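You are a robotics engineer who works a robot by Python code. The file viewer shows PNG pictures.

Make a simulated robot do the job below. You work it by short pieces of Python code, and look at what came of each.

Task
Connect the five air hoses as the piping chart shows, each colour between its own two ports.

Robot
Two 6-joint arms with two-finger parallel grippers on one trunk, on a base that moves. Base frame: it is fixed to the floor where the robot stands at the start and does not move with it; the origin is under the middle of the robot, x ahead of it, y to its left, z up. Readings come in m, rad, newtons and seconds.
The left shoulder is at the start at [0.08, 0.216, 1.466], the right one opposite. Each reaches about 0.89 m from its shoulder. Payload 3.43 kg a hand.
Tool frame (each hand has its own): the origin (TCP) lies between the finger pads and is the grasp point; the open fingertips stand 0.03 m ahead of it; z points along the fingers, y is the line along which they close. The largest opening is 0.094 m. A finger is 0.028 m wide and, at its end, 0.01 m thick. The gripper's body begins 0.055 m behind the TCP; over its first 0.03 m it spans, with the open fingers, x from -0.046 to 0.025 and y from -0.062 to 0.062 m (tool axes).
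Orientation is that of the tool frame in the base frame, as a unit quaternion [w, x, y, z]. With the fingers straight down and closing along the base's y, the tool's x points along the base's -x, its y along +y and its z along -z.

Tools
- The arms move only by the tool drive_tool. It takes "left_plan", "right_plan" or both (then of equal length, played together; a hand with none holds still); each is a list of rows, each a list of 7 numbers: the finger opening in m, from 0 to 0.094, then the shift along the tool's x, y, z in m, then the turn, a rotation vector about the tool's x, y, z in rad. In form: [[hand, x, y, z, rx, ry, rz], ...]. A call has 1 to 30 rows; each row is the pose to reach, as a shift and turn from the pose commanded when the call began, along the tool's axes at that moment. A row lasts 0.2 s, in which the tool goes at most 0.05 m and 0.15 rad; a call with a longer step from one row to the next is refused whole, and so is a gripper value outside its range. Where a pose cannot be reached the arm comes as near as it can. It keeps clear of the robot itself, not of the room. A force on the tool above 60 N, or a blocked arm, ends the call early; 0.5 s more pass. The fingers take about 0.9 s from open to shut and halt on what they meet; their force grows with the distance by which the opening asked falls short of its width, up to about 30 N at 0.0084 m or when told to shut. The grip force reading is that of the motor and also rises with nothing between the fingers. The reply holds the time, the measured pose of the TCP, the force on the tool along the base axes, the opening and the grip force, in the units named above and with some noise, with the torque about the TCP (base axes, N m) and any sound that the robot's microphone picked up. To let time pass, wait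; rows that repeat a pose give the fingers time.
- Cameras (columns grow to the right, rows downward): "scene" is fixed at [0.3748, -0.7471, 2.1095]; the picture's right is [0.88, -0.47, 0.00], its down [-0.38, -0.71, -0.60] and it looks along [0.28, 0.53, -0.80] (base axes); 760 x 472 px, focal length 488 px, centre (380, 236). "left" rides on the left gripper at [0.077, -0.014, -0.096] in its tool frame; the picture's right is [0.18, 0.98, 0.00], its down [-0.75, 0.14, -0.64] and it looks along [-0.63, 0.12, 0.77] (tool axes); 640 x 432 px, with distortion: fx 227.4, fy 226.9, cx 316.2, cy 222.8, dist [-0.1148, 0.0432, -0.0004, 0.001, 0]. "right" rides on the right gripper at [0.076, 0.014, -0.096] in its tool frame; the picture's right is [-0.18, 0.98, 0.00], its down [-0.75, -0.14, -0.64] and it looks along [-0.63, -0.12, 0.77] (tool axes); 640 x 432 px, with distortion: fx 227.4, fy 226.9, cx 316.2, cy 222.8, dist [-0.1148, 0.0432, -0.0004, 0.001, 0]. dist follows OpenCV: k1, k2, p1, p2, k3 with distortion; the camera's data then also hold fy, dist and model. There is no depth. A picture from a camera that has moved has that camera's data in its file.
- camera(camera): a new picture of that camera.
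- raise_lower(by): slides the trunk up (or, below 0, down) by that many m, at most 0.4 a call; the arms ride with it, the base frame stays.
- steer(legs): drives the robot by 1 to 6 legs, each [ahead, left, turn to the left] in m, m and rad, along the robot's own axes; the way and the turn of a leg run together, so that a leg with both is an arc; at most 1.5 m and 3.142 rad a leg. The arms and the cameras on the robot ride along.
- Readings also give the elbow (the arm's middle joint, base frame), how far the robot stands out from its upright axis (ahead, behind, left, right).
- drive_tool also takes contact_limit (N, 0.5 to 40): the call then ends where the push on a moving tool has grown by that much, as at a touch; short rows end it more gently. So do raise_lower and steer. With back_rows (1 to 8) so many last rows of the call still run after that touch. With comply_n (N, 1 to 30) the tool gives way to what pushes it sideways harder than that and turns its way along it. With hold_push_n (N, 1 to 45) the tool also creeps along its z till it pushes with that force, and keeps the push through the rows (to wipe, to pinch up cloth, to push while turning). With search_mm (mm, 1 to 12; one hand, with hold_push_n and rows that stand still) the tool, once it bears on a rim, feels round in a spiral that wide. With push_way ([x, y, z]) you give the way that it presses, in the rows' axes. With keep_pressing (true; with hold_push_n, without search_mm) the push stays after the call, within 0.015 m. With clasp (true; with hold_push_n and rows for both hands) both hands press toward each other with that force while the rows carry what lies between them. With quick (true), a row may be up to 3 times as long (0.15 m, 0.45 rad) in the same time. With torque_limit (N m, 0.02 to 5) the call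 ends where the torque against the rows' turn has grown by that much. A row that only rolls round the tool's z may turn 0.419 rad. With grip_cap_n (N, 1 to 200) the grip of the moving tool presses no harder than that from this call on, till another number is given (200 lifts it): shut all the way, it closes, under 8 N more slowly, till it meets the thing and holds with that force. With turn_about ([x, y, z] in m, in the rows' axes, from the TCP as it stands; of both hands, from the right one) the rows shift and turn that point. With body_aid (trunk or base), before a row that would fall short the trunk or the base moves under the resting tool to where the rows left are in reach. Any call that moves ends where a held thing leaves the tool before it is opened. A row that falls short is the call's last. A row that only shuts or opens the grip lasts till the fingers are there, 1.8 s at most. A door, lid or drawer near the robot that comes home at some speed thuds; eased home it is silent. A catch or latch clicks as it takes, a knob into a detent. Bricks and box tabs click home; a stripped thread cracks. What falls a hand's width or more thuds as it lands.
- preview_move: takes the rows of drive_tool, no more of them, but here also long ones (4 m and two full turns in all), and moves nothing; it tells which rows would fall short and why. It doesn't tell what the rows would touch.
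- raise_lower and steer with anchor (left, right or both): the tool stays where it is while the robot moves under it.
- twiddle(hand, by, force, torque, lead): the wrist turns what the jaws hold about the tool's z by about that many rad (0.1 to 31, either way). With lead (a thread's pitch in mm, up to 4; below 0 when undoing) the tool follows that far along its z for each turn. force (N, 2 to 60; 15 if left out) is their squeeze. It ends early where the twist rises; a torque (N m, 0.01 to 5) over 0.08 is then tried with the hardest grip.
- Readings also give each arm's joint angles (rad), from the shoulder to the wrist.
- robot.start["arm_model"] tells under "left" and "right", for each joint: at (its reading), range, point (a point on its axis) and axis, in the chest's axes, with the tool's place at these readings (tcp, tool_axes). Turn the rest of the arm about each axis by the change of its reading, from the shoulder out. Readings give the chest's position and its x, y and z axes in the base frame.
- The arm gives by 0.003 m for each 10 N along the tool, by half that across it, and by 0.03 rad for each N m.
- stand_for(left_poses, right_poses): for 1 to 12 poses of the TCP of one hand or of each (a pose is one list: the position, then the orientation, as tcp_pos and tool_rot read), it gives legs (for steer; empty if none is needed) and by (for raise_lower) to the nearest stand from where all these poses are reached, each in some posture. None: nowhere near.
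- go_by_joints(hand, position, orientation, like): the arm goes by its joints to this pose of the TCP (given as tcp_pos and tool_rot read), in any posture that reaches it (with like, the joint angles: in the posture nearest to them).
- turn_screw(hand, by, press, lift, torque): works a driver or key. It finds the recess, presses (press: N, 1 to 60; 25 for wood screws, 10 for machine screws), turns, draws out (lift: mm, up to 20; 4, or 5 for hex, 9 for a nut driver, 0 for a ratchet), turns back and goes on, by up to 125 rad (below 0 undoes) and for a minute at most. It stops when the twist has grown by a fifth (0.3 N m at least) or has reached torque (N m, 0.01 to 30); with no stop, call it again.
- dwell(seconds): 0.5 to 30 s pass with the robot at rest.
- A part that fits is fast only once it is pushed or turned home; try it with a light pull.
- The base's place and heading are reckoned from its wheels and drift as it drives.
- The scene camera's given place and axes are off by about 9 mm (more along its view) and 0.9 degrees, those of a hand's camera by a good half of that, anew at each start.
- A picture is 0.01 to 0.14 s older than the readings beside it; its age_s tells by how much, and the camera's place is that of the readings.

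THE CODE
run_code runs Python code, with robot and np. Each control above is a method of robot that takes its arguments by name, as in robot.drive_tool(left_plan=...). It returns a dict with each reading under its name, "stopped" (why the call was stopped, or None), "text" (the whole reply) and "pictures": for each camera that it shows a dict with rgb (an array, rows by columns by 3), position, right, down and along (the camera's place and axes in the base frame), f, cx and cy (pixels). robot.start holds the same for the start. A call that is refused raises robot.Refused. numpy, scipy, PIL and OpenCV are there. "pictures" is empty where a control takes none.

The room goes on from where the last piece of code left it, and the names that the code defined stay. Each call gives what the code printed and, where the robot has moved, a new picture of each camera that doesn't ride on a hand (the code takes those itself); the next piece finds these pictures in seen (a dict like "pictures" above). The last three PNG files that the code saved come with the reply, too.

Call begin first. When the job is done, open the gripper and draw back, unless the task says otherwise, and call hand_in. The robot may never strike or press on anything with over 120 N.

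Request:
begin()

```text
The code runs in /workdir/runs/start0.
clock: 0.0
left_tcp_pos: [0.4503, 0.2151, 0.9998]
left_tool_rot: [0.001, 0.001, 1.0, 0.0]
left_ft_force: [0.7, 0.7, 0.6]
left_ft_torque: [0.02, -0.01, -0.01]
left_finger_gap: 0.0938
left_grip_force: 0.1
left_joint angles: [-0.002, 0.079, 0.0, 1.92, 0.0, -1.997, 0.002]
left_elbow: [0.1445, 0.2147, 1.1073]
right_tcp_pos: [0.4865, -0.122, 0.9993]
right_tool_rot: [0.0, 0.0, 1.0, 0.0]
right_ft_force: [-0.1, -0.4, -0.1]
right_ft_torque: [-0.02, 0.02, 0.0]
right_finger_gap: 0.0938
right_grip_force: 0.1
right_joint angles: [-0.225, 0.201, 0.0, 1.763, 0.0, -1.963, 0.225]
right_elbow: [0.1849, -0.188, 1.1187]
trunk travel left (down, up): [-0.797, 0.043]
robot x, y, heading: [-0.0004, 0.0035, 0.002]
stands out: [0.532, 0.332, 0.305, 0.304]
chest position: [0.0012, -0.0004, 1.4663]
chest axes: [[1.0, 0.0, -0.0002], [0.0, 1.0, 0.0], [0.0002, 0.0, 1.0]]
at 0 s; pictures: scene
```

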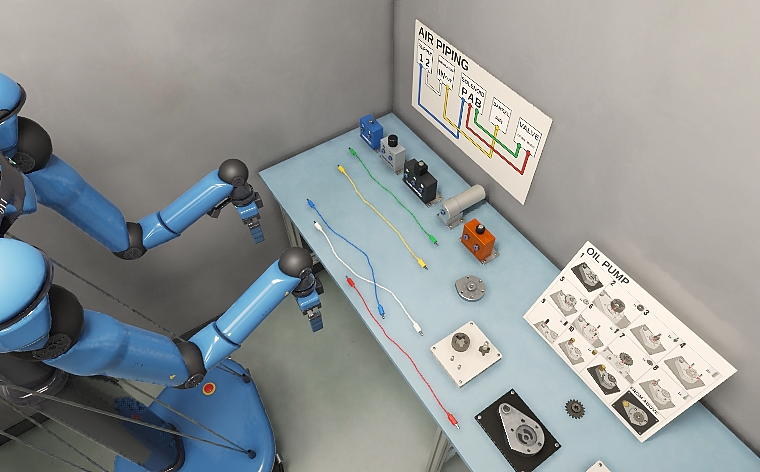

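```python
from PIL import Image
import cv2, json
print(robot.start.keys())
for k,v in robot.start.items():
    if k not in('pictures',): print(k, v if k!='text' else '')
s=robot.start['pictures']['scene']
print({k:v for k,v in s.items() if k!='rgb'})
im=Image.fromarray(s['rgb'])
im.crop((280,0,580,300)).resize((1200,1200),Image.LANCZOS).save('a.png')
l=robot.camera(camera='left'); r=robot.camera(camera='right')
print(l.keys())
print({k:v for k,v in l['pictures']['left'].items() if k!='rgb'})
Image.fromarray(l['pictures']['left']['rgb']).save('l.png')
Image.fromarray(r['pictures']['right']['rgb']).save('r.png')
```

```text
dict_keys(['stopped', 'text', 'clock', 'left_tcp_pos', 'left_tool_rot', 'left_ft_force', 'left_ft_torque', 'left_finger_gap', 'left_grip_force', 'left_joint angles', 'left_elbow', 'right_tcp_pos', 'right_tool_rot', 'right_ft_force', 'right_ft_torque', 'right_finger_gap', 'right_grip_force', 'right_joint angles', 'right_elbow', 'trunk travel left (down, up)', 'robot x, y, heading', 'stands out', 'chest position', 'chest axes', 'pictures', 'arm_model'])
stopped None
text 
clock 0.0
left_tcp_pos [0.4503, 0.2151, 0.9998]
left_tool_rot [0.001, 0.001, 1.0, 0.0]
left_ft_force [0.7, 0.7, 0.6]
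left_ft_torque [0.02, -0.01, -0.01]
left_finger_gap 0.0938
left_grip_force 0.1
left_joint angles [-0.002, 0.079, 0.0, 1.92, 0.0, -1.997, 0.002]
left_elbow [0.1445, 0.2147, 1.1073]
right_tcp_pos [0.4865, -0.122, 0.9993]
right_tool_rot [0.0, 0.0, 1.0, 0.0]
right_ft_force [-0.1, -0.4, -0.1]
right_ft_torque [-0.02, 0.02, 0.0]
right_finger_gap 0.0938
right_grip_force 0.1
right_joint angles [-0.225, 0.201, 0.0, 1.763, 0.0, -1.963, 0.225]
right_elbow [0.1849, -0.188, 1.1187]
trunk travel left (down, up) [-0.797, 0.043]
robot x, y, heading [-0.0004, 0.0035, 0.002]
stands out [0.532, 0.332, 0.305, 0.304]
chest position [0.0012, -0.0004, 1.4663]
chest axes [[1.0, 0.0, -0.0002], [0.0, 1.0, 0.0], [0.0002, 0.0, 1.0]]
arm_model {'left': {'at': [-0.00262, 0.07854, 0.0, 1.91934, -0.00052, -1.99753, 0.00122], 'range': [[-1.8675, 1.8675], [-1.15192, 2.16421], [0.0, 0.0], [0.03491, 2.56563], [-2.86234, 2.86234], [-2.00713, 2.00713], [-3.00197, 3.00197]], 'point': [[0.0797, 0.2156, 0.1021], [0.0797, 0.2156, 0.0002], [0.0883, 0.2156, -0.1082], [0.1451, 0.2154, -0.3582], [0.2529, 0.2152, -0.3498], [0.4494, 0.2146, -0.2603], [0.4495, 0.2147, -0.3303]], 'axis': [[-0.0002, 0.0, 1.0], [-0.0026, -1.0, 0.0], [0.0, 0.0, 0.0], [-0.0026, -1.0, 0.0], [-0.9101, 0.0024, -0.4143], [-0.0024, -1.0, -0.0004], [-0.0005, -0.0004, 1.0]], 'slides': [False, False, False, False, False, False, False], 'tcp': [0.4496, 0.2147, -0.4653], 'tool_axes': [[-1.0, 0.0012, -0.0005], [0.0012, 1.0, 0.0004], [0.0005, 0.0004, -1.0]]}, 'right': {'at': [-0.22515, 0.20071, 0.0, 1.76208, 0.0, -1.9628, 0.22515], 'range': [[-1.8675, 1.8675], [-1.15192, 2.16421], [0.0, 0.0], [0.03491, 2.56563], [-2.86234, 2.86234], [-2.00713, 2.00713], [-3.00197, 3.00197]], 'point': [[0.0797, -0.2157, 0.1021], [0.0797, -0.2157, 0.0002], [0.1009, -0.2108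, -0.1063], [0.1856, -0.1914, -0.3475], [0.2909, -0.1673, -0.3429], [0.4854, -0.1228, -0.2604], [0.4854, -0.1228, -0.3304]], 'axis': [[0.0002, 0.0, -1.0], [0.2232, -0.9748, 0.0], [0.0, 0.0, 0.0], [0.2232, -0.9748, 0.0], [0.9007, 0.2063, 0.3823], [0.2232, -0.9748, 0.0001], [0.0002, 0.0, -1.0]], 'slides': [False, False, False, False, False, False, False], 'tcp': [0.4854, -0.1228, -0.4654], 'tool_axes': [[-1.0, 0.0001, -0.0002], [0.0001, 1.0, 0.0], [0.0002, 0.0, -1.0]]}}
{'position': array([ 0.3748, -0.7471,  2.1095]), 'right': array([ 0.8831, -0.4693,  0.    ]), 'down': array([-0.3763, -0.7081, -0.5975]), 'along': array([ 0.2804,  0.5276, -0.8019]), 'f': 488.5, 'cx': 380.0, 'cy': 236.0, 'age_s': 0.03}
dict_keys(['stopped', 'text', 'taken', 'pictures'])
{'position': array([0.3731, 0.1999, 1.0954]), 'right': array([-0.1844,  0.9828,  0.0023]), 'down': array([0.7535, 0.1399, 0.6425]), 'along': array([ 0.6311,  0.1201, -0.7664]), 'f': 227.4, 'cx': 316.2, 'cy': 222.8, 'fy': 226.9, 'dist': array([-0.1148,  0.0432, -0.0004,  0.001 ,  0.    ]), 'model': 'radial', 'age_s': 0.044}
at 0 s; pictures: a.png, l.png, r.png
```

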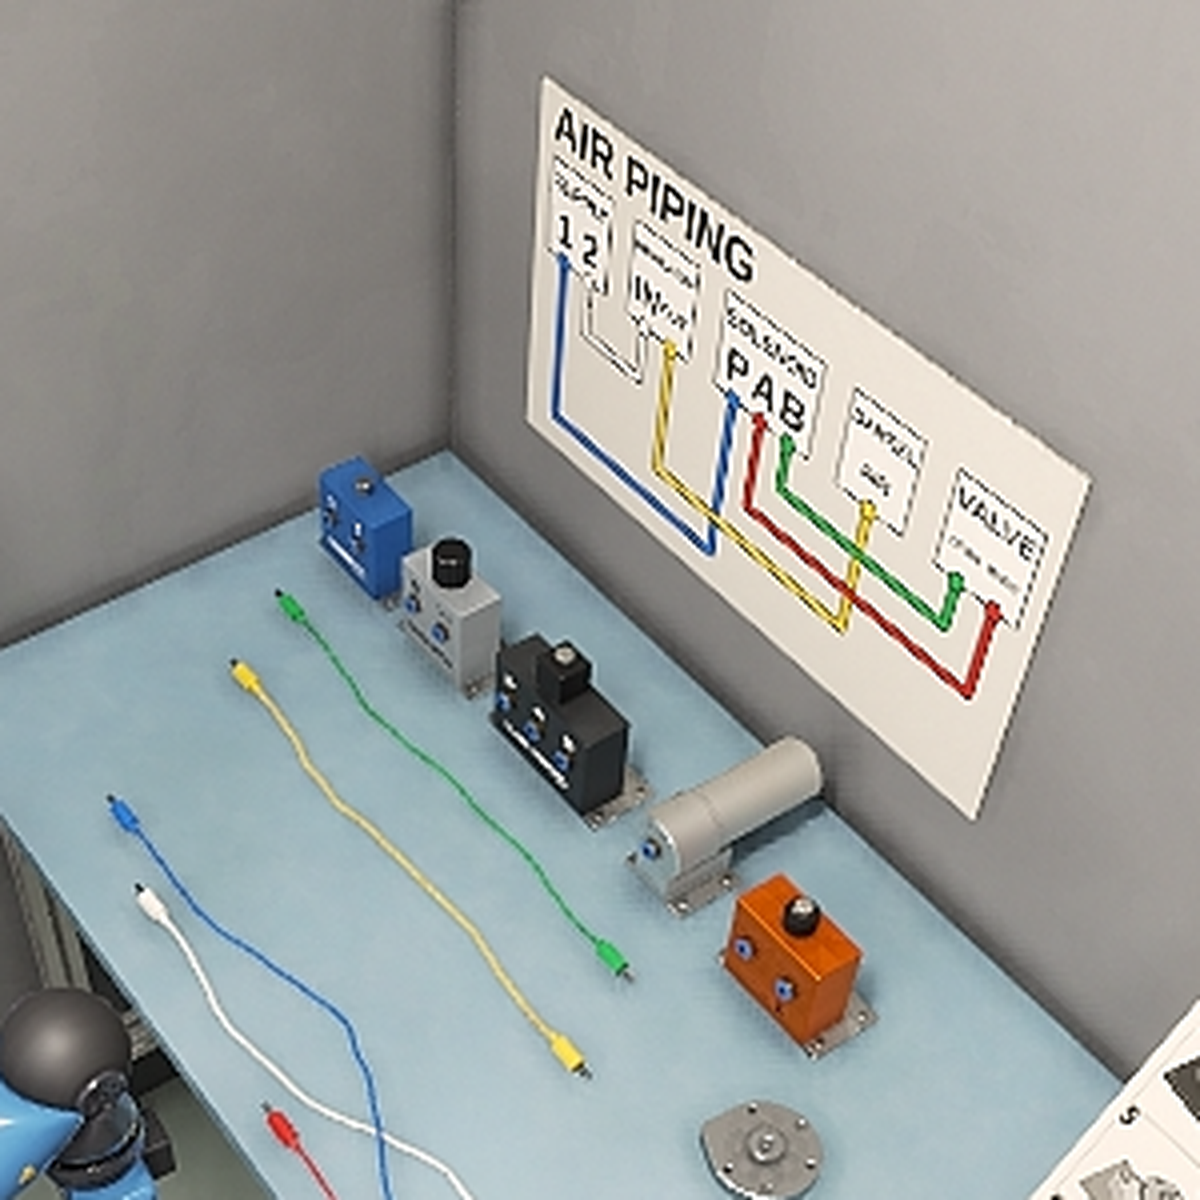

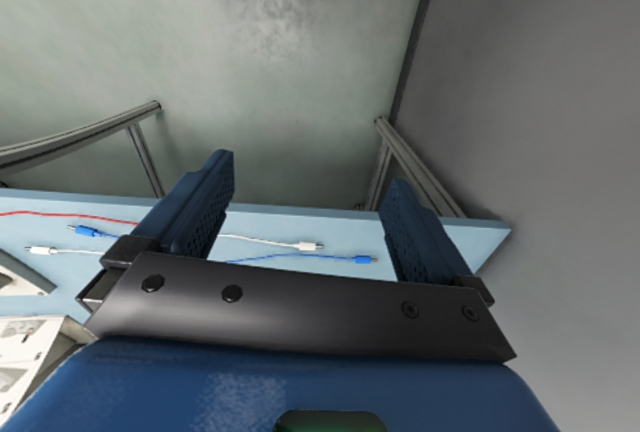

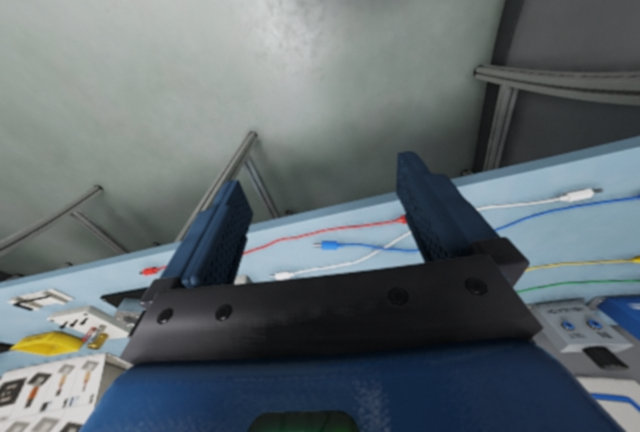

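```python
from scipy.spatial.transform import Rotation as Rot, Slerp
np.set_printoptions(precision=4,suppress=True,linewidth=150)
def ray(p,u,v):
    if 'dist' in p:
        K=np.array([[p['f'],0,p['cx']],[0,p['fy'],p['cy']],[0,0,1.]])
        x,y=cv2.undistortPointsIter(np.array([[[u,v]]],float),K,np.array(p['dist'],float),None,None,(3,100,1e-9))[0,0]
    else:
        x,y=(u-p['cx'])/p['f'],(v-p['cy'])/p['f']
    d=np.array(p['along'])+x*np.array(p['right'])+y*np.array(p['down'])
    return np.array(p['position']),d/np.linalg.norm(d)
def proj(p,X):
    X=np.atleast_2d(X)-np.array(p['position'])
    c=np.stack([X@p['right'],X@p['down'],X@p['along']],1)
    if 'dist' in p:
        K=np.array([[p['f'],0,p['cx']],[0,p['fy'],p['cy']],[0,0,1.]])
        o=cv2.projectPoints(c,np.zeros(3),np.zeros(3),K,np.array(p['dist'],float))[0][:,0]
    else:
        o=np.stack([p['cx']+p['f']*c[:,0]/c[:,2],p['cy']+p['f']*c[:,1]/c[:,2]],1)
    return o.squeeze()
def onplane(p,u,v,val,ax=2):
    o,d=ray(p,u,v); return o+d*(val-o[ax])/d[ax]
def tri(obs):
    A=np.zeros((3,3));b=np.zeros(3)
    rs=[ray(*o) for o in obs]
    for o,d in rs:
        M=np.eye(3)-np.outer(d,d);A+=M;b+=M@o
    X=np.linalg.solve(A,b)
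    return X,[round(float(np.linalg.norm(np.cross(X-o,d))),4) for o,d in rs]
L0=l['pictures']['left'];R0=r['pictures']['right'];S0=s
print(tri([(S0,310.5,203.5),(L0,365,259)]))
print(tri([(S0,317.5,226),(L0,308,246),(R0,580,195)]))
print(tri([(S0,381,311),(L0,85,231),(R0,329,245)]))
print(tri([(S0,418,328),(L0,40,250),(R0,283,275)]))
print(tri([(S0,452,419),(R0,151,271)]))
print(tri([(S0,259,172),(L0,511,229)]))
```

```text
(array([0.6834, 0.3534, 0.805 ]), [0.002, 0.002])
(array([0.6543, 0.2402, 0.823 ]), [0.0081, 0.0027, 0.0087])
(array([ 0.6917, -0.1444,  0.8225]), [0.0063, 0.0067, 0.0075])
(array([ 0.7587, -0.2454,  0.8238]), [0.007, 0.0079, 0.0073])
(array([ 0.7069, -0.5078,  0.8215]), [0.0068, 0.0068])
(array([0.5743, 0.61  , 0.7872]), [0.0088, 0.0088])
at 0 s; pictures: none, as the robot has not moved
```

```python
for n,(u,v) in dict(corner=(259,172),backcorner=(392,112),edge=(470,471),g1=(352,151),g2=(433,240),y1=(341,168),y2=(422,263),b1=(310.5,203.5),b2=(381,311),w1=(317.5,226),w2=(418,328),r1=(350,281),r2=(452,419),supply=(376,150),reg=(398,174),sol=(428,205),disp=(450,228),valve=(483,263),pump=(470,288),plate=(466,352),backedge=(560,270)).items():
    print(n,onplane(S0,u,v,0.812))
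Image.fromarray(S0['rgb']).crop((260,160,620,472)).resize((1440,1248),Image.LANCZOS).save('a.png')
```

```text
corner [0.5738 0.5737 0.812 ]
backcorner [1.1682 0.6414 0.812 ]
edge [ 0.687  -0.6274  0.812 ]
g1 [0.9237 0.5128 0.812 ]
g2 [0.9749 0.0102 0.812 ]
y1 [0.8483 0.4509 0.812 ]
y2 [ 0.8962 -0.0507  0.812 ]
b1 [0.6809 0.345  0.812 ]
b2 [ 0.7007 -0.1403  0.812 ]
w1 [0.6625 0.2423 0.812 ]
w2 [ 0.7696 -0.2395  0.812 ]
r1 [ 0.6648 -0.0034  0.812 ]
r2 [ 0.7158 -0.5028  0.812 ]
supply [1.0069 0.4748 0.812 ]
reg [1.0194 0.3254 0.812 ]
sol [1.0389 0.1469 0.812 ]
disp [1.0515 0.026  0.812 ]
valve [ 1.0676 -0.1418  0.812 ]
pump [ 0.979  -0.1988  0.812 ]
plate [ 0.8512 -0.3665  0.812 ]
backedge [ 1.2664 -0.2773  0.812 ]
at 0 s; pictures: a.png
```

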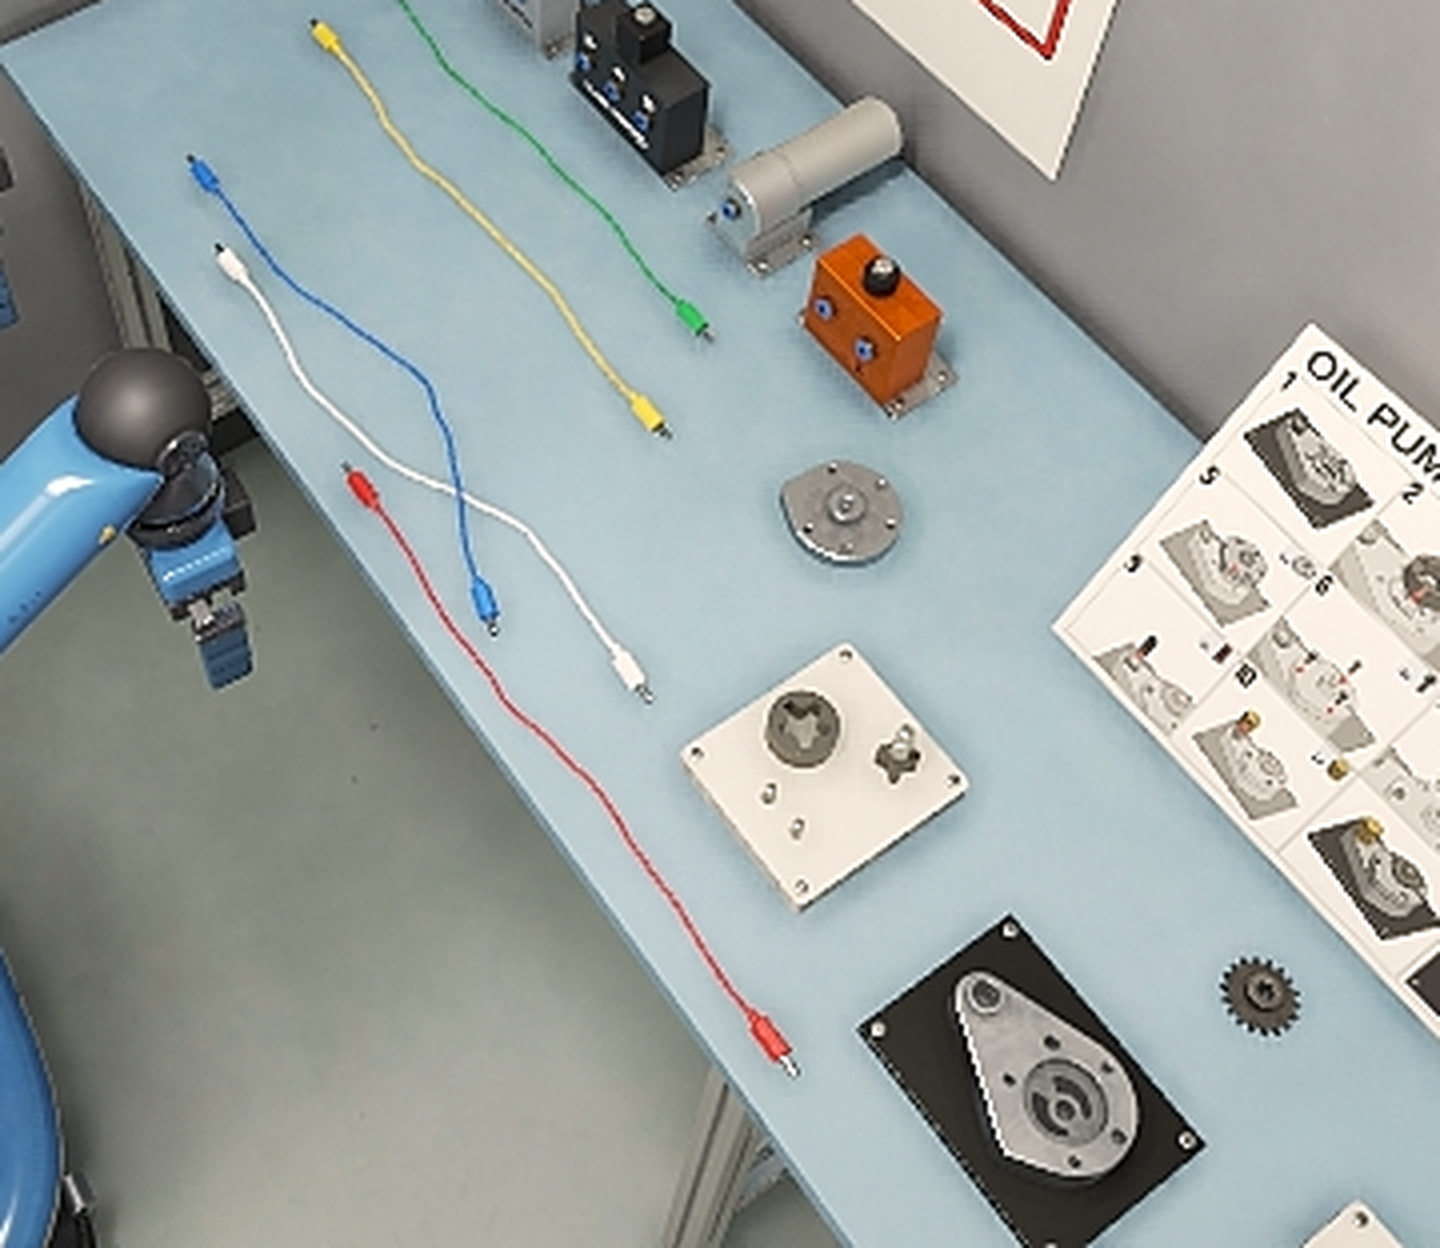

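```python
for uv in [(428,0),(410,55),(392,115),(378,120),(160,105),(368,205)]:
    print(uv,onplane(L0,*uv,0.0))
for uv in [(253,133),(476,70),(100,188),(503,0),(475,165)]:
    print(uv,onplane(R0,*uv,0.0))
for uv in [(275,455),(262,410),(240,362),(250,455)]:
    print(uv,onplane(S0,*uv,0.25))
Image.fromarray(S0['rgb']).crop((0,200,400,472)).resize((1400,952),Image.LANCZOS).save('a.png')
```

```text
(428, 0) [ 0.1722  0.5727 -0.    ]
(410, 55) [0.3347 0.5801 0.    ]
(392, 115) [ 0.5723  0.5951 -0.    ]
(378, 120) [0.6074 0.5388 0.    ]
(160, 105) [ 0.7116 -0.4644  0.    ]
(368, 205) [1.0833 0.6483 0.    ]
(253, 133) [ 0.699  -0.4723  0.    ]
(476, 70) [0.6085 0.5377 0.    ]
(100, 188) [ 0.8053 -1.4974  0.    ]
(503, 0) [0.4127 0.5678 0.    ]
(475, 165) [1.0672 0.6412 0.    ]
(275, 455) [ 0.239  -0.2065  0.25  ]
(262, 410) [ 0.2521 -0.0347  0.25  ]
(240, 362) [0.2391 0.1855 0.25  ]
(250, 455) [ 0.1605 -0.1647  0.25  ]
at 0 s; pictures: a.png
```

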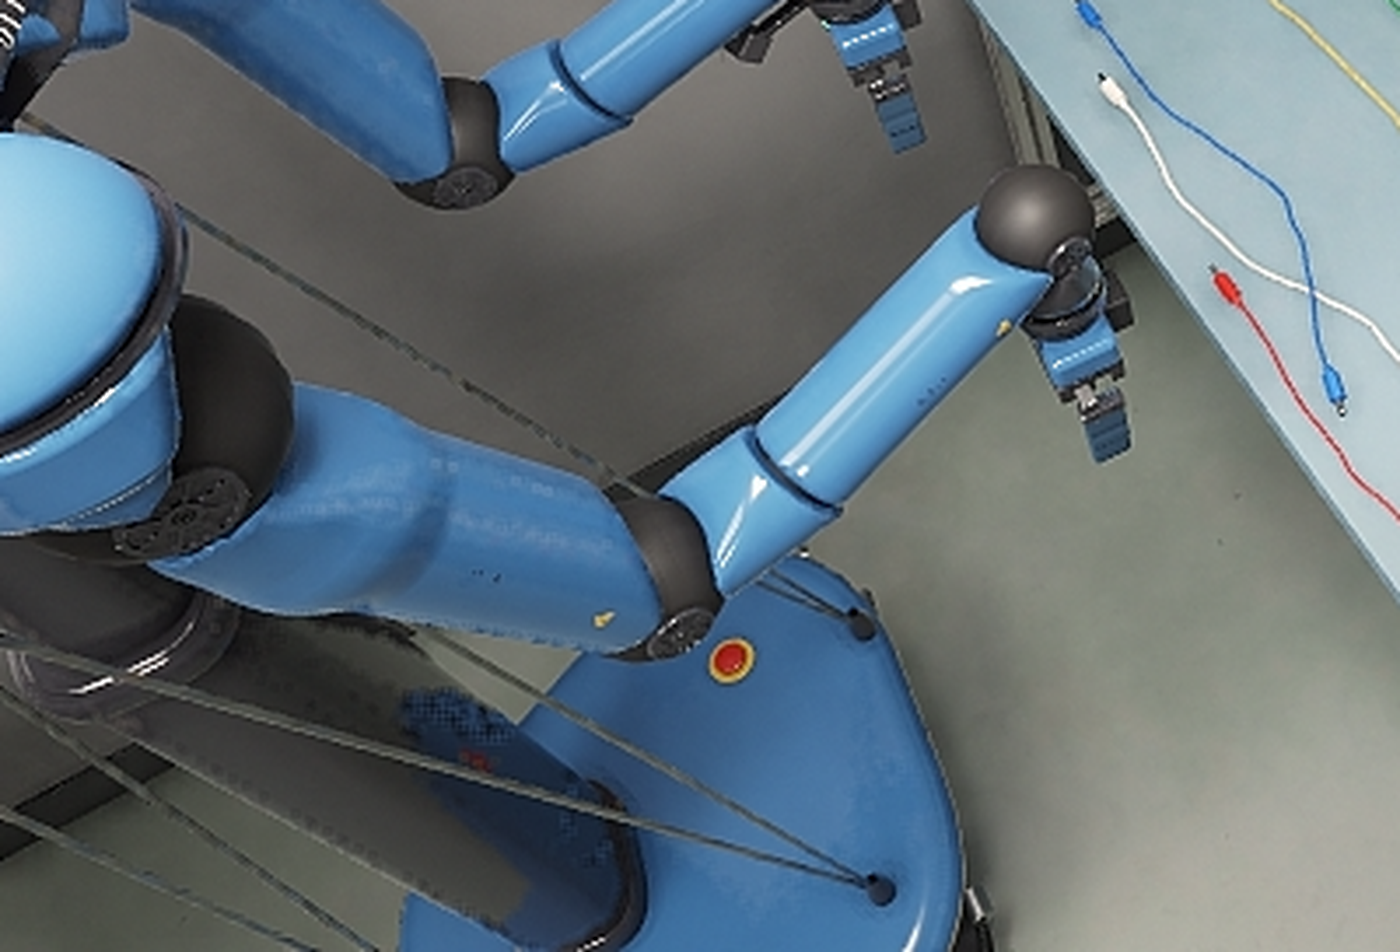

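```python
ST={}
def upd(o):
    global ST
    ST={k:v for k,v in o.items() if k!='pictures'}
    return o
o=upd(robot.steer(legs=[[0,0.10,0],[0,0,0.094],[0.32,0,0]]))
print(o['text'])
```

```text
clock: 4.9
left_tcp_pos: [0.7441, 0.383, 0.9996]
left_tool_rot: [0.0, -0.044, 0.999, 0.0]
left_ft_force: [0.7, 0.9, -0.2]
left_ft_torque: [0.01, 0.03, 0.02]
left_finger_gap: 0.0938
left_grip_force: 0.1
left_joint angles: [-0.002, 0.079, 0.0, 1.918, 0.0, -1.998, 0.002]
left_elbow: [0.4427, 0.3567, 1.1058]
right_tcp_pos: [0.81, 0.0497, 1.0001]
right_tool_rot: [0.0, -0.044, 0.999, -0.001]
right_ft_force: [0.0, 0.1, 0.7]
right_ft_torque: [0.01, -0.01, 0.02]
right_finger_gap: 0.0938
right_grip_force: 0.1
right_joint angles: [-0.225, 0.201, 0.0, 1.761, 0.0, -1.962, 0.225]
right_elbow: [0.5184, -0.0431, 1.1179]
trunk travel left (down, up): [-0.797, 0.043]
robot x, y, heading: [0.3159, 0.1276, 0.091]
stands out: [0.532, 0.367, 0.351, 0.353]
chest position: [0.3157, 0.1292, 1.4663]
chest axes: [[0.9961, 0.0884, 0.0005], [-0.0884, 0.9961, 0.0], [-0.0005, 0.0, 1.0]]
at 5 s; pictures: scene
```

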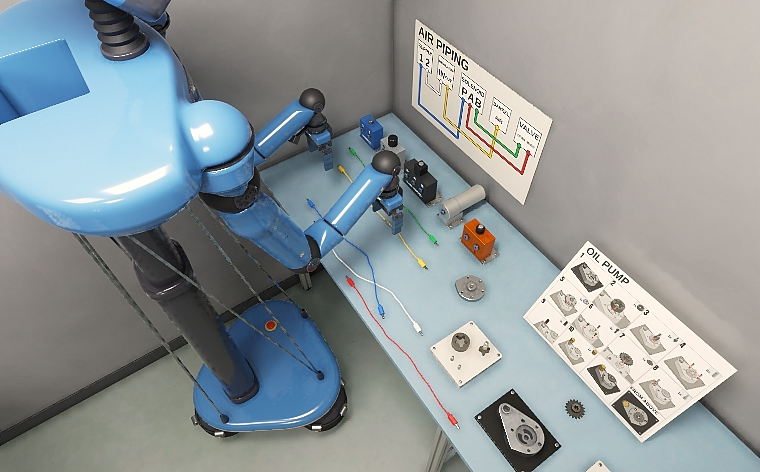

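```python
H0=0.091
def q2R(q): return Rot.from_quat([q[1],q[2],q[3],q[0]]).as_matrix()
def R2q(R):
    q=Rot.from_matrix(R).as_quat(); return [float(q[3]),float(q[0]),float(q[1]),float(q[2])]
def ori(yaw,tilt,roll=0):
    # yaw (rad, base frame) of heading; tilt in deg toward heading; camera behind
    a=np.radians(tilt)
    x=np.array([-np.cos(a),0,-np.sin(a)]);y=np.array([0,1.,0]);z=np.array([np.sin(a),0,-np.cos(a)])
    return Rot.from_euler('z',yaw).as_matrix()@Rot.from_euler('x',roll,degrees=True).as_matrix()@np.stack([x,y,z],1)
def pose(h): return np.array(ST[h+'_tcp_pos']),q2R(ST[h+'_tool_rot'])
GR={'left':0.094,'right':0.094}
def path(h,wps,step=0.04,astep=0.12,start=None):
    p,R=start or pose(h); out=[]
    for (p2,R2) in wps:
        p2=np.array(p2,float); R2=R if R2 is None else R2
        rv=Rot.from_matrix(R.T@R2).as_rotvec()
        n=max(1,int(np.ceil(max(np.linalg.norm(p2-p)/step,np.linalg.norm(rv)/astep))))
        for i in range(1,n+1):
            t=i/n; out.append((p+(p2-p)*t,R@Rot.from_rotvec(rv*t).as_matrix()))
        p,R=p2,R2
    return out
def rows(h,ps,g=None):
    p,R=pose(h); g=GR[h] if g is None else g
    return [[float(g)]+[float(a) for a in R.T@(q-p)]+[float(a) for a in Rot.from_matrix(R.T@Q).as_rotvec()] for q,Q in ps]
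def brief(o,hs=('left','right')):
    for h in hs:
        print(h[0],'p',np.array(o[h+'_tcp_pos']),'F',o[h+'_ft_force'],'gap',o[h+'_finger_gap'],'gf',o[h+'_grip_force'])
    if o.get('stopped'): print('STOPPED',o['stopped'])
    ex=[t for t in o['text'].split('\n') if not t.startswith(('left_','right_','clock','trunk','robot x','stands','chest'))]
    if ex: print('  |',' | '.join(ex))
def move(left=None,right=None,step=0.04,astep=0.12,quiet=False,**kw):
    P={}
    for h,w in (('left',left),('right',right)):
        if w is not None:
            if isinstance(w,tuple): w=[w]
            P[h]=path(h,w,step,astep)
    n=max(len(v) for v in P.values())
    for h in P:
        P[h]=P[h]+[P[h][-1]]*(n-len(P[h]))
    for i in range(0,n,30):
        o=upd(robot.drive_tool(**{h+'_plan':rows(h,P[h][i:i+30]) for h in P},**kw))
        if o['stopped']: break
    if not quiet or o['stopped']: brief(o,list(P))
    for h in P:
        p,R=pose(h); e=np.linalg.norm(p-P[h][-1][0]); a=np.linalg.norm(Rot.from_matrix(R.T@P[h][-1][1]).as_rotvec())
        if e>0.003 or a>0.02: print('  off',h,round(e,4),round(a,3))
    return o
def prev(h,w):
    if isinstance(w,tuple): w=[w]
    ps=path(h,w,0.12,0.35)
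    o=robot.preview_move(**{h+'_plan':rows(h,ps)}); print(o['text'])
def grip(left=None,right=None,n=1,**kw):
    a={}
    for h,g in (('left',left),('right',right)):
        if g is not None: GR[h]=g; a[h+'_plan']=[[g,0,0,0,0,0,0]]*n
    o=upd(robot.drive_tool(**a,**kw)); brief(o,[k[:-5] for k in a]); return o
PICS=[]
def snap(h,fn=None,crop=None,sc=2):
    p=robot.camera(camera=h)['pictures'][h]
    if h!='scene': p['hand']=h; p['tcp']=pose(h)
    p['id']=len(PICS); PICS.append(p)
    if fn: show(p,fn,crop,sc)
    print('pic',p['id'],h)
    return p
def show(p,fn,crop=None,sc=2):
    im=Image.fromarray(p['rgb'])
    if crop: im=im.crop(crop)
    im=im.resize((int(im.width*sc),int(im.height*sc)),Image.LANCZOS); im.save(fn)
prev('left',([0.85,0.36,1.15],ori(H0,55)))
prev('right',([0.88,0.02,1.15],ori(H0,55)))
```

```text
every row is in reach
every row is in reach
at 5 s; pictures: scene
```

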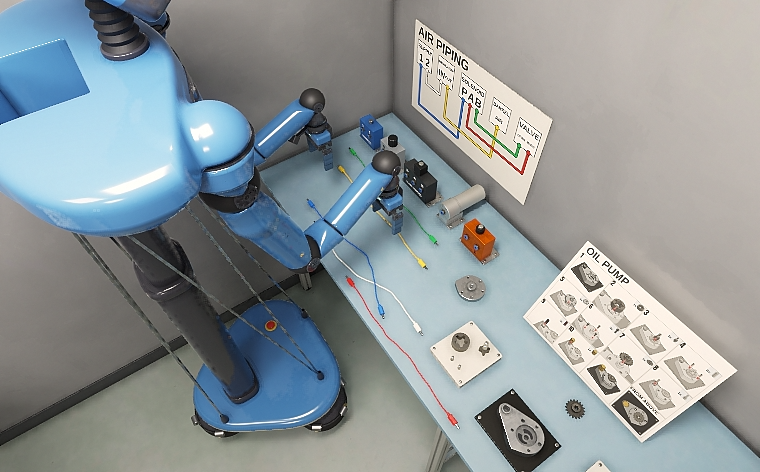

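```python
move(left=([0.95,0.36,1.15],ori(H0,55)),right=([0.98,0.05,1.15],ori(H0,55)))
def showr(p,fn,crop=None,sc=2):
    im=Image.fromarray(p['rgb'])
    if crop: im=im.crop(crop)
    im.resize((int(im.width*sc),int(im.height*sc)),Image.LANCZOS).rotate(180).save(fn)
a=snap('left');b=snap('right');showr(a,'l.png');showr(b,'r.png')
```

```text
l p [0.9525 0.3622 1.1515] F [-0.5, -0.2, -0.1] gap 0.0938 gf 0.0
r p [0.982  0.0495 1.1504] F [-0.1, 0.0, -0.1] gap 0.0938 gf 0.0
  | left joints allow a turn about the tool's z of: [2.967, -2.793] | right joints allow a turn about the tool's z of: [2.793, -3.142]
  off left 0.0037 0.005
pic 0 left
pic 1 right
at 7 s; pictures: scene, l.png, r.png
```

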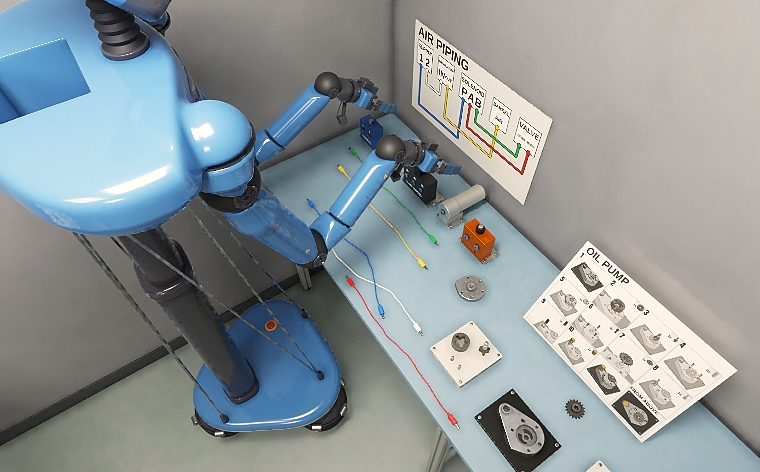

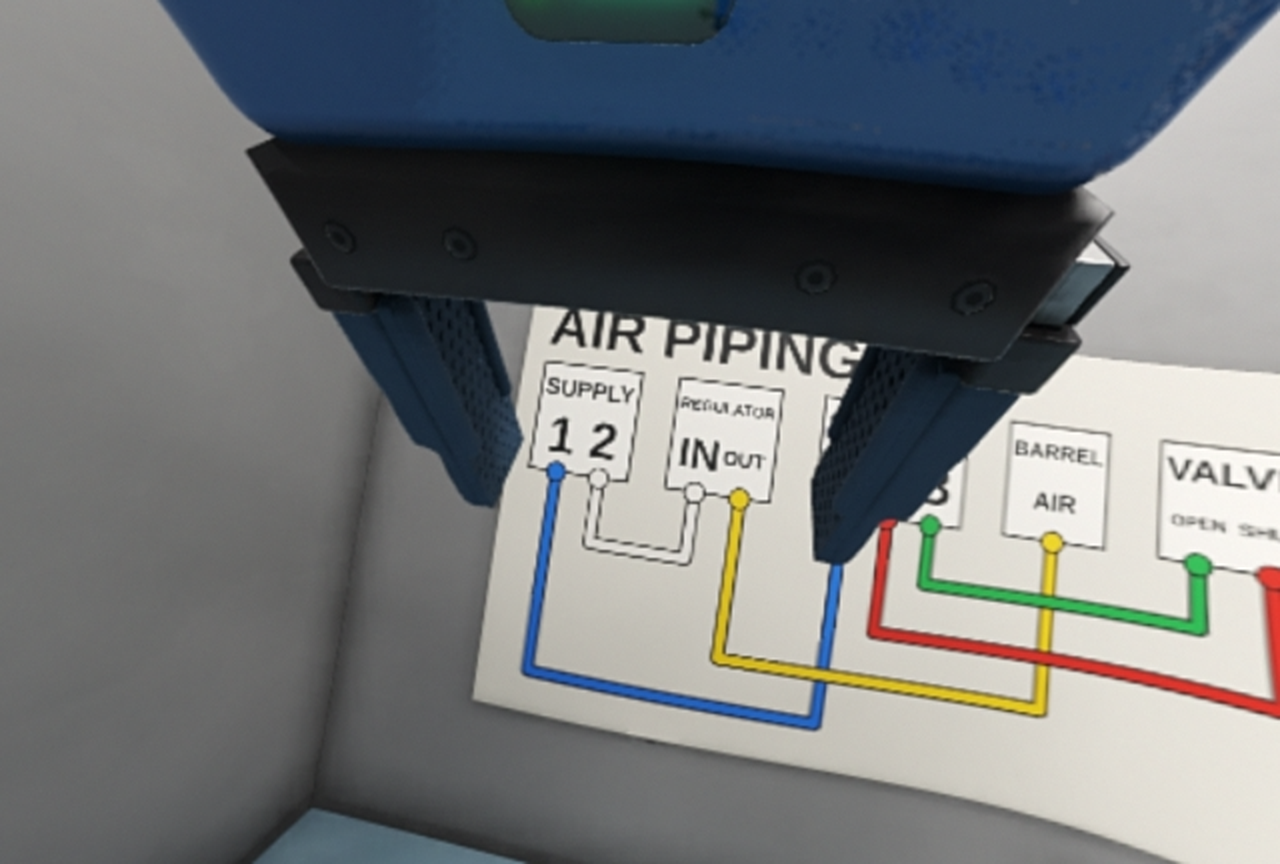

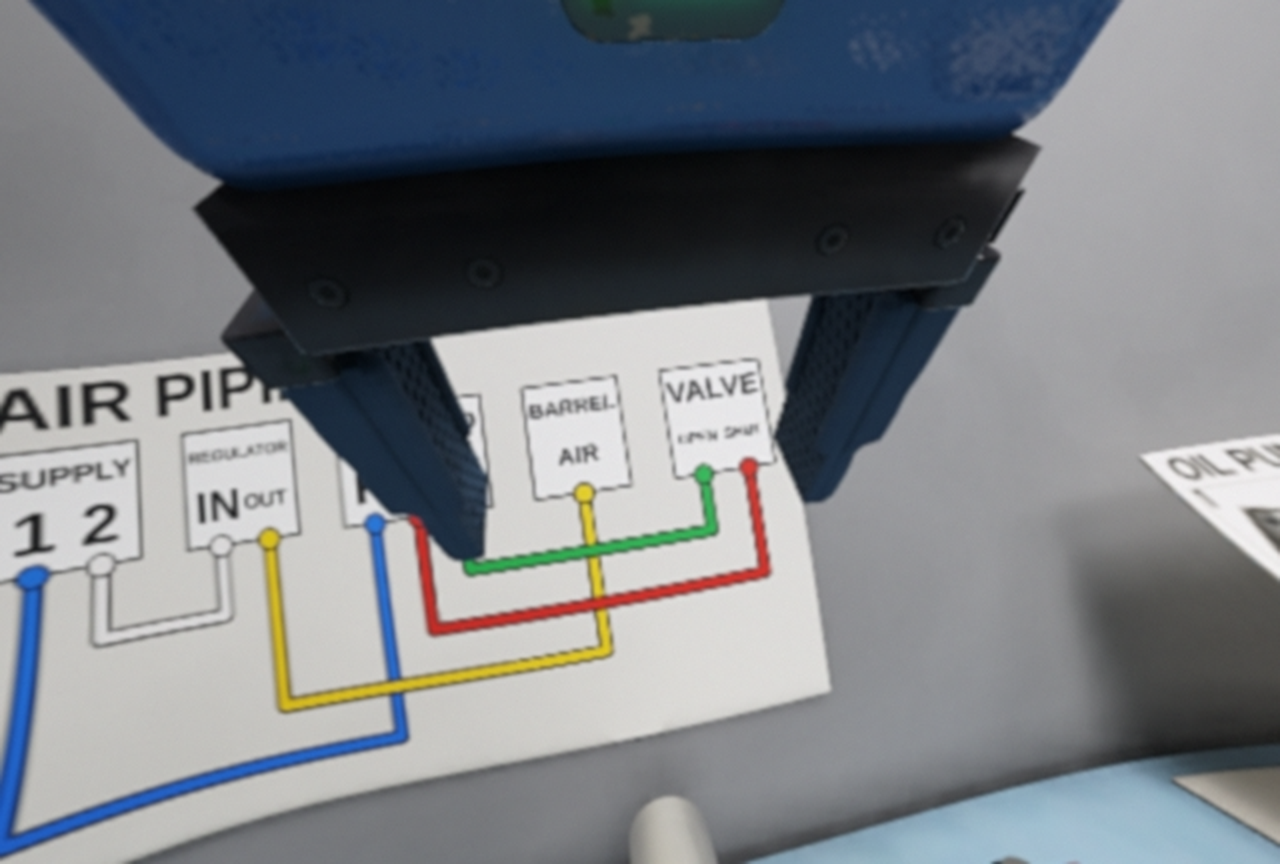

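```python
move(left=([0.85,0.42,1.08],ori(H0,30)),right=([0.90,0.0,1.08],ori(H0,30)))
o=upd(robot.raise_lower(by=-0.12));brief(o)
move(left=([0.90,0.42,0.92],ori(H0,30)),right=([0.94,0.0,0.92],ori(H0,30)))
a=snap('left');b=snap('right');showr(a,'l.png');showr(b,'r.png')
```

```text
l p [0.8484 0.4164 1.077 ] F [-0.2, 0.1, -0.2] gap 0.0938 gf 0.1
r p [0.901  0.0003 1.0786] F [1.3, 1.5, 0.0] gap 0.0938 gf 0.0
  | left joints allow a turn about the tool's z of: [2.967, -2.967] | right joints allow a turn about the tool's z of: [2.793, -2.967]
  off left 0.005 0.006
l p [0.8477 0.4173 0.9572] F [-0.2, 0.9, 1.2] gap 0.0938 gf 0.1
r p [0.902  0.0013 0.9582] F [0.0, -0.3, 0.0] gap 0.0938 gf 0.0
l p [0.9001 0.4186 0.9193] F [-0.1, -0.6, -0.2] gap 0.0938 gf 0.0
r p [ 0.9403 -0.0017  0.9191] F [0.0, -0.5, -0.1] gap 0.0938 gf 0.0
  | left joints allow a turn about the tool's z of: [2.967, -2.967] | right joints allow a turn about the tool's z of: [2.793, -2.967]
pic 2 left
pic 3 right
at 12 s; pictures: scene, l.png, r.png
```

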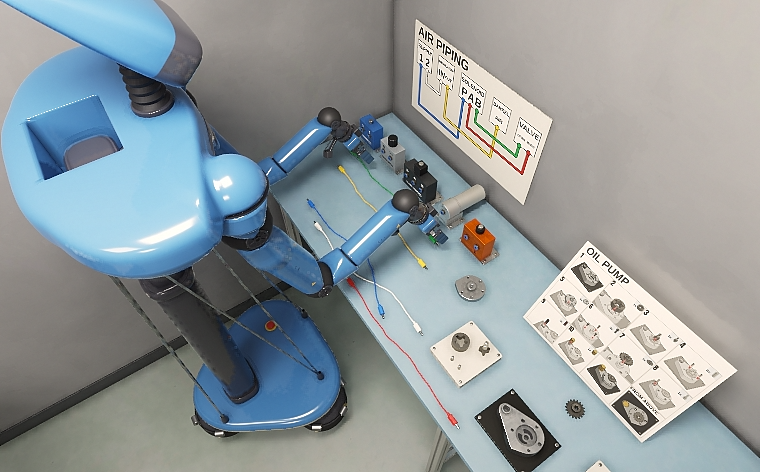

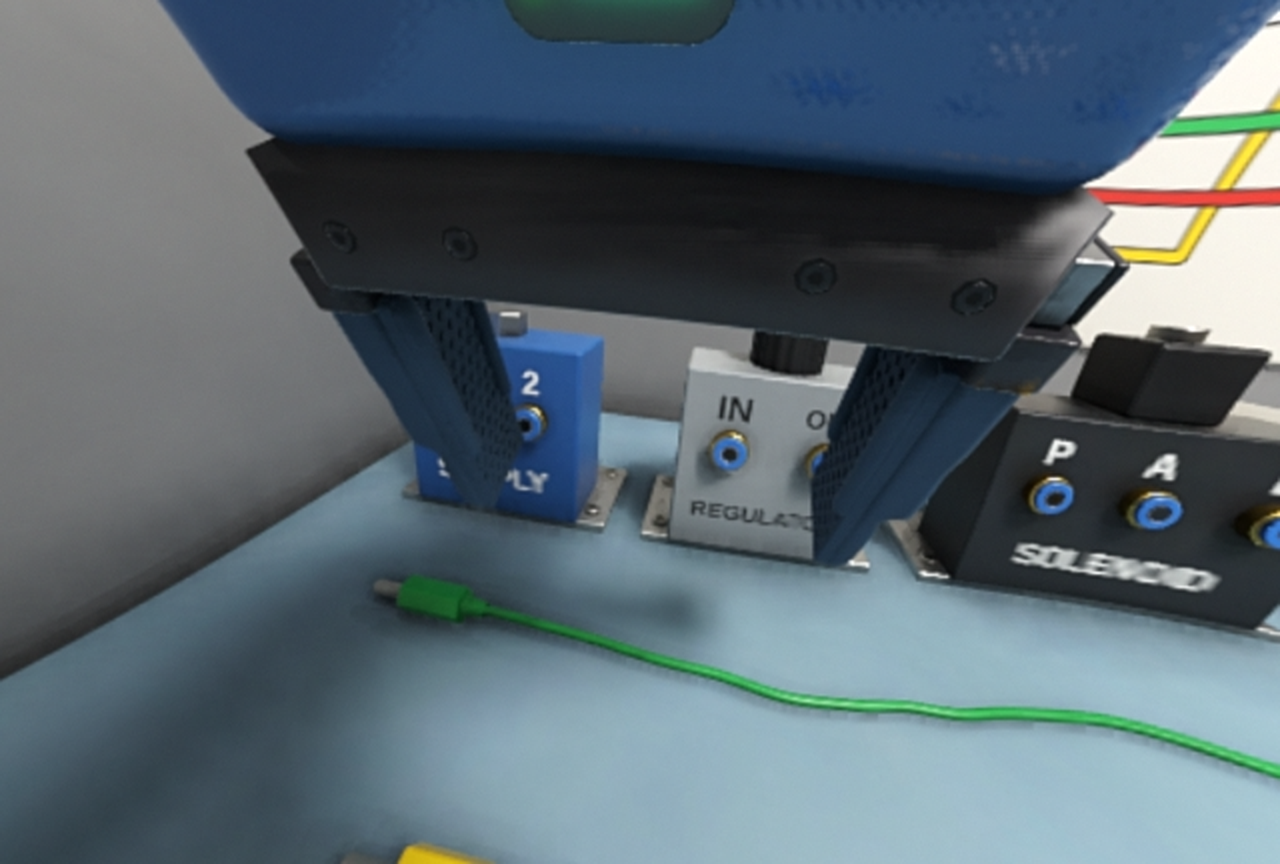

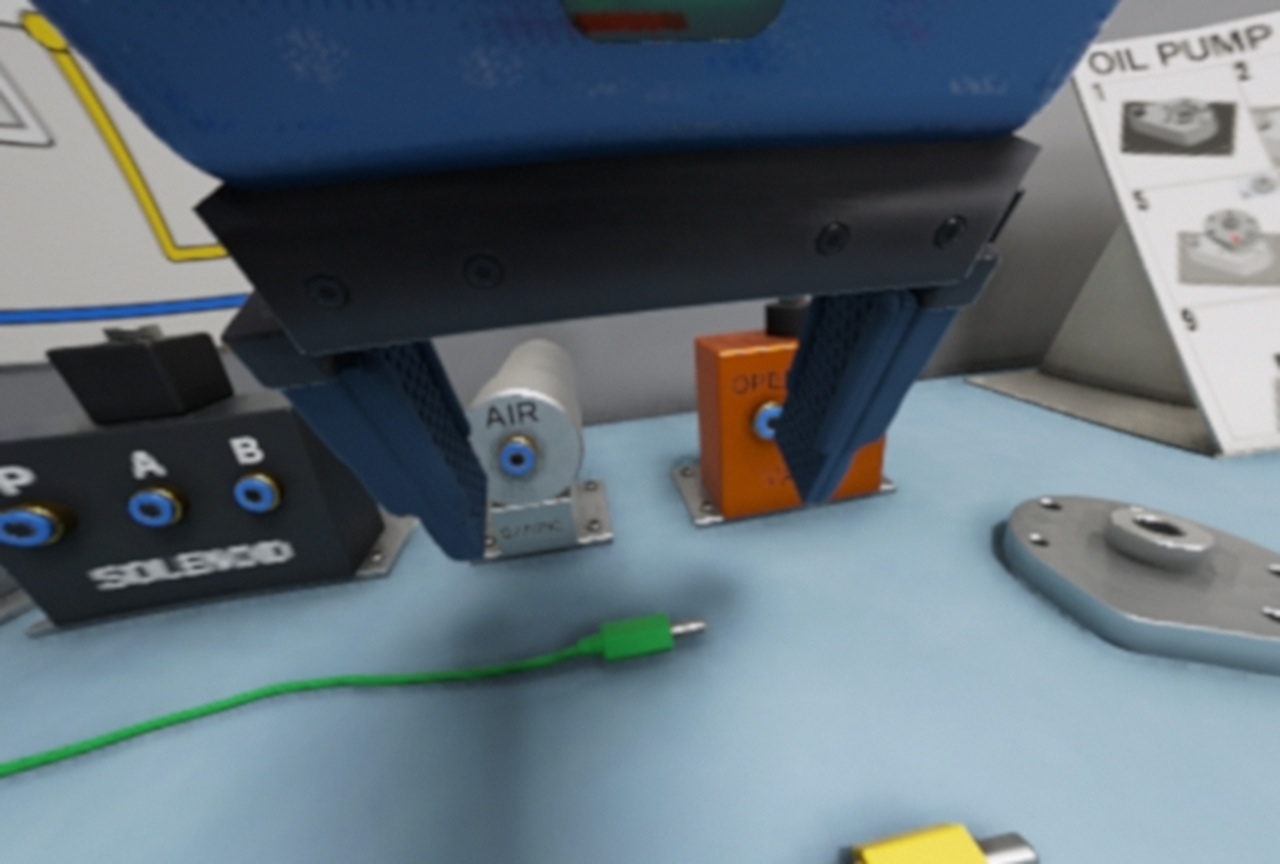

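```python
for i in range(4):
    o=robot.dwell(seconds=0.5); p=robot.camera(camera='left')['pictures']['left']
    print(o['left_tcp_pos'],o['left_tool_rot'],o['left_ft_force'],o['chest position'],p['position'],p['along'])
print(o['text'])
print(tri([(PICS[2],639-1051/2+.25,431-496/2+.25),(PICS[3],639-26/2+.25,431-526/2+.25)]))
print(tri([(PICS[2],639-1158/2+.25,431-511/2+.25),(PICS[3],639-151/2+.25,431-508/2+.25)]))
```

```text
[0.9004, 0.4186, 0.9192] [0.255, -0.044, 0.966, 0.012] [0.1, -0.7, -0.3] [0.3166, 0.1292, 1.3449] [0.7884 0.3932 0.9652] [ 0.9128  0.2011 -0.3554]
[0.9004, 0.4186, 0.9191] [0.255, -0.044, 0.966, 0.012] [1.0, -0.3, 0.1] [0.3167, 0.1292, 1.3449] [0.7884 0.3932 0.9651] [ 0.9128  0.2011 -0.3555]
[0.9003, 0.4186, 0.919] [0.255, -0.044, 0.966, 0.012] [0.2, -0.2, 0.4] [0.3167, 0.1292, 1.3449] [0.7884 0.3931 0.9651] [ 0.9127  0.2011 -0.3555]
[0.9003, 0.4186, 0.9191] [0.255, -0.044, 0.966, 0.012] [0.0, 1.2, 0.3] [0.3166, 0.1292, 1.3449] [0.7884 0.3931 0.9651] [ 0.9128  0.2011 -0.3555]
clock: 14.2
left_tcp_pos: [0.9003, 0.4186, 0.9191]
left_tool_rot: [0.255, -0.044, 0.966, 0.012]
left_ft_force: [0.0, 1.2, 0.3]
left_mean force: [-0.18, -0.09, 0.34]
left_ft_torque: [0.02, 0.0, 0.02]
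left_finger_gap: 0.0938
left_grip_force: 0.1
left_joint angles: [0.047, 0.239, 0.0, 1.752, 0.023, -1.475, -0.042]
left_elbow: [0.4993, 0.3666, 1.0031]
right_tcp_pos: [0.9405, -0.0017, 0.9189]
right_tool_rot: [0.256, -0.046, 0.965, 0.01]
right_ft_force: [-0.7, 0.8, 0.8]
right_mean force: [0.46, -0.04, -0.17]
right_ft_torque: [0.0, 0.02, 0.03]
right_finger_gap: 0.0938
right_grip_force: 0.0
right_joint angles: [-0.073, 0.244, 0.0, 1.747, -0.038, -1.475, 0.061]
right_elbow: [0.5367, -0.0582, 1.0017]
trunk travel left (down, up): [-0.677, 0.163]
robot x, y, heading: [0.3159, 0.1276, 0.091]
stands out: [0.636, 0.367, 0.351, 0.353]
chest position: [0.3166, 0.1292, 1.3449]
chest axes: [[0.9961, 0.0884, -0.0002], [-0.0884, 0.9961, 0.0], [0.0002, 0.0, 1.0]]
(array([0.9906, 0.2525, 0.8833]), [0.0004, 0.0004])
(array([0.9931, 0.2111, 0.884 ]), [0.0001, 0.0001])
at 14 s; pictures: scene
```

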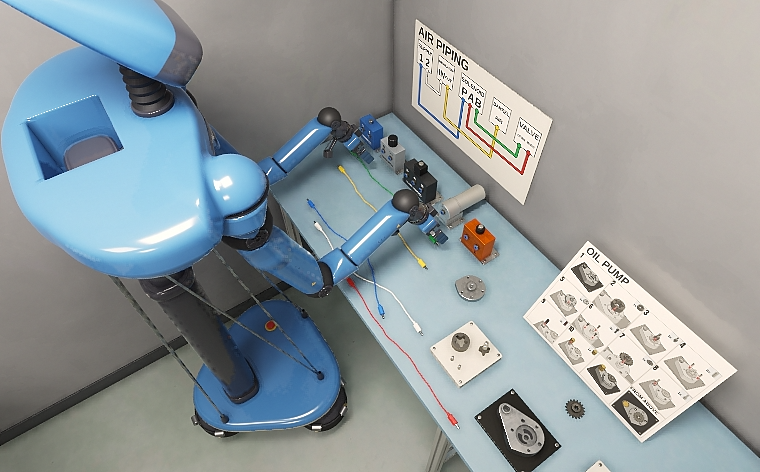

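```python
def settle():
    return upd(robot.dwell(seconds=0.5))
Lv=[([0.88,0.49,0.905],ori(H0,30)),([0.88,0.45,0.91],ori(H0+0.5,30)),([0.89,0.47,0.93],ori(H0-0.45,25)),([0.90,0.37,0.90],ori(H0,35,20)),([0.91,0.36,0.95],ori(H0,10,-15)),([0.92,0.28,0.90],ori(H0-0.3,30)),([0.92,0.25,0.91],ori(H0+0.2,25,-10)),([0.88,0.33,0.97],ori(H0,20))]
Rv=[([0.95,-0.08,0.905],ori(H0,30)),([0.95,-0.05,0.91],ori(H0-0.5,30)),([0.95,-0.08,0.93],ori(H0+0.45,25)),([0.94,0.03,0.90],ori(H0,35,-20)),([0.95,0.02,0.95],ori(H0,10,15)),([0.95,-0.06,0.90],ori(H0+0.3,30)),([0.95,-0.08,0.91],ori(H0-0.2,25,10)),([0.92,0.03,0.97],ori(H0,20))]
for a,b in zip(Lv,Rv):
    move(left=a,right=b,quiet=True); settle(); snap('left'); snap('right')
move(left=([0.85,0.45,0.97],ori(H0,20)),quiet=True)
for b in [([0.92,0.12,0.90],ori(H0+0.3,30)),([0.92,0.18,0.91],ori(H0-0.2,25,10))]:
    move(right=b,quiet=True); settle(); snap('right')
def sheet(ps,fn,cols=3,sc=1):
    ims=[Image.fromarray(p['rgb'] if isinstance(p,dict) else p).rotate(180) for p in ps]
    w,h=ims[0].size; W=Image.new('RGB',(w*cols,h*((len(ims)+cols-1)//cols)))
    for i,m in enumerate(ims): W.paste(m,(w*(i%cols),h*(i//cols)))
    W.resize((int(W.width*sc),int(W.height*sc))).save(fn)
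sheet([p for p in PICS[2:] if p['hand']=='left'],'l.png'); sheet([p for p in PICS[2:] if p['hand']=='right'],'r.png')
```

```text
pic 4 left
pic 5 right
  off left 0.0047 0.007
pic 6 left
pic 7 right
pic 8 left
pic 9 right
pic 10 left
pic 11 right
  off left 0.0032 0.005
pic 12 left
pic 13 right
  off left 0.0032 0.009
pic 14 left
pic 15 right
pic 16 left
pic 17 right
pic 18 left
pic 19 right
pic 20 right
pic 21 right
at 36 s; pictures: scene, l.png, r.png
```

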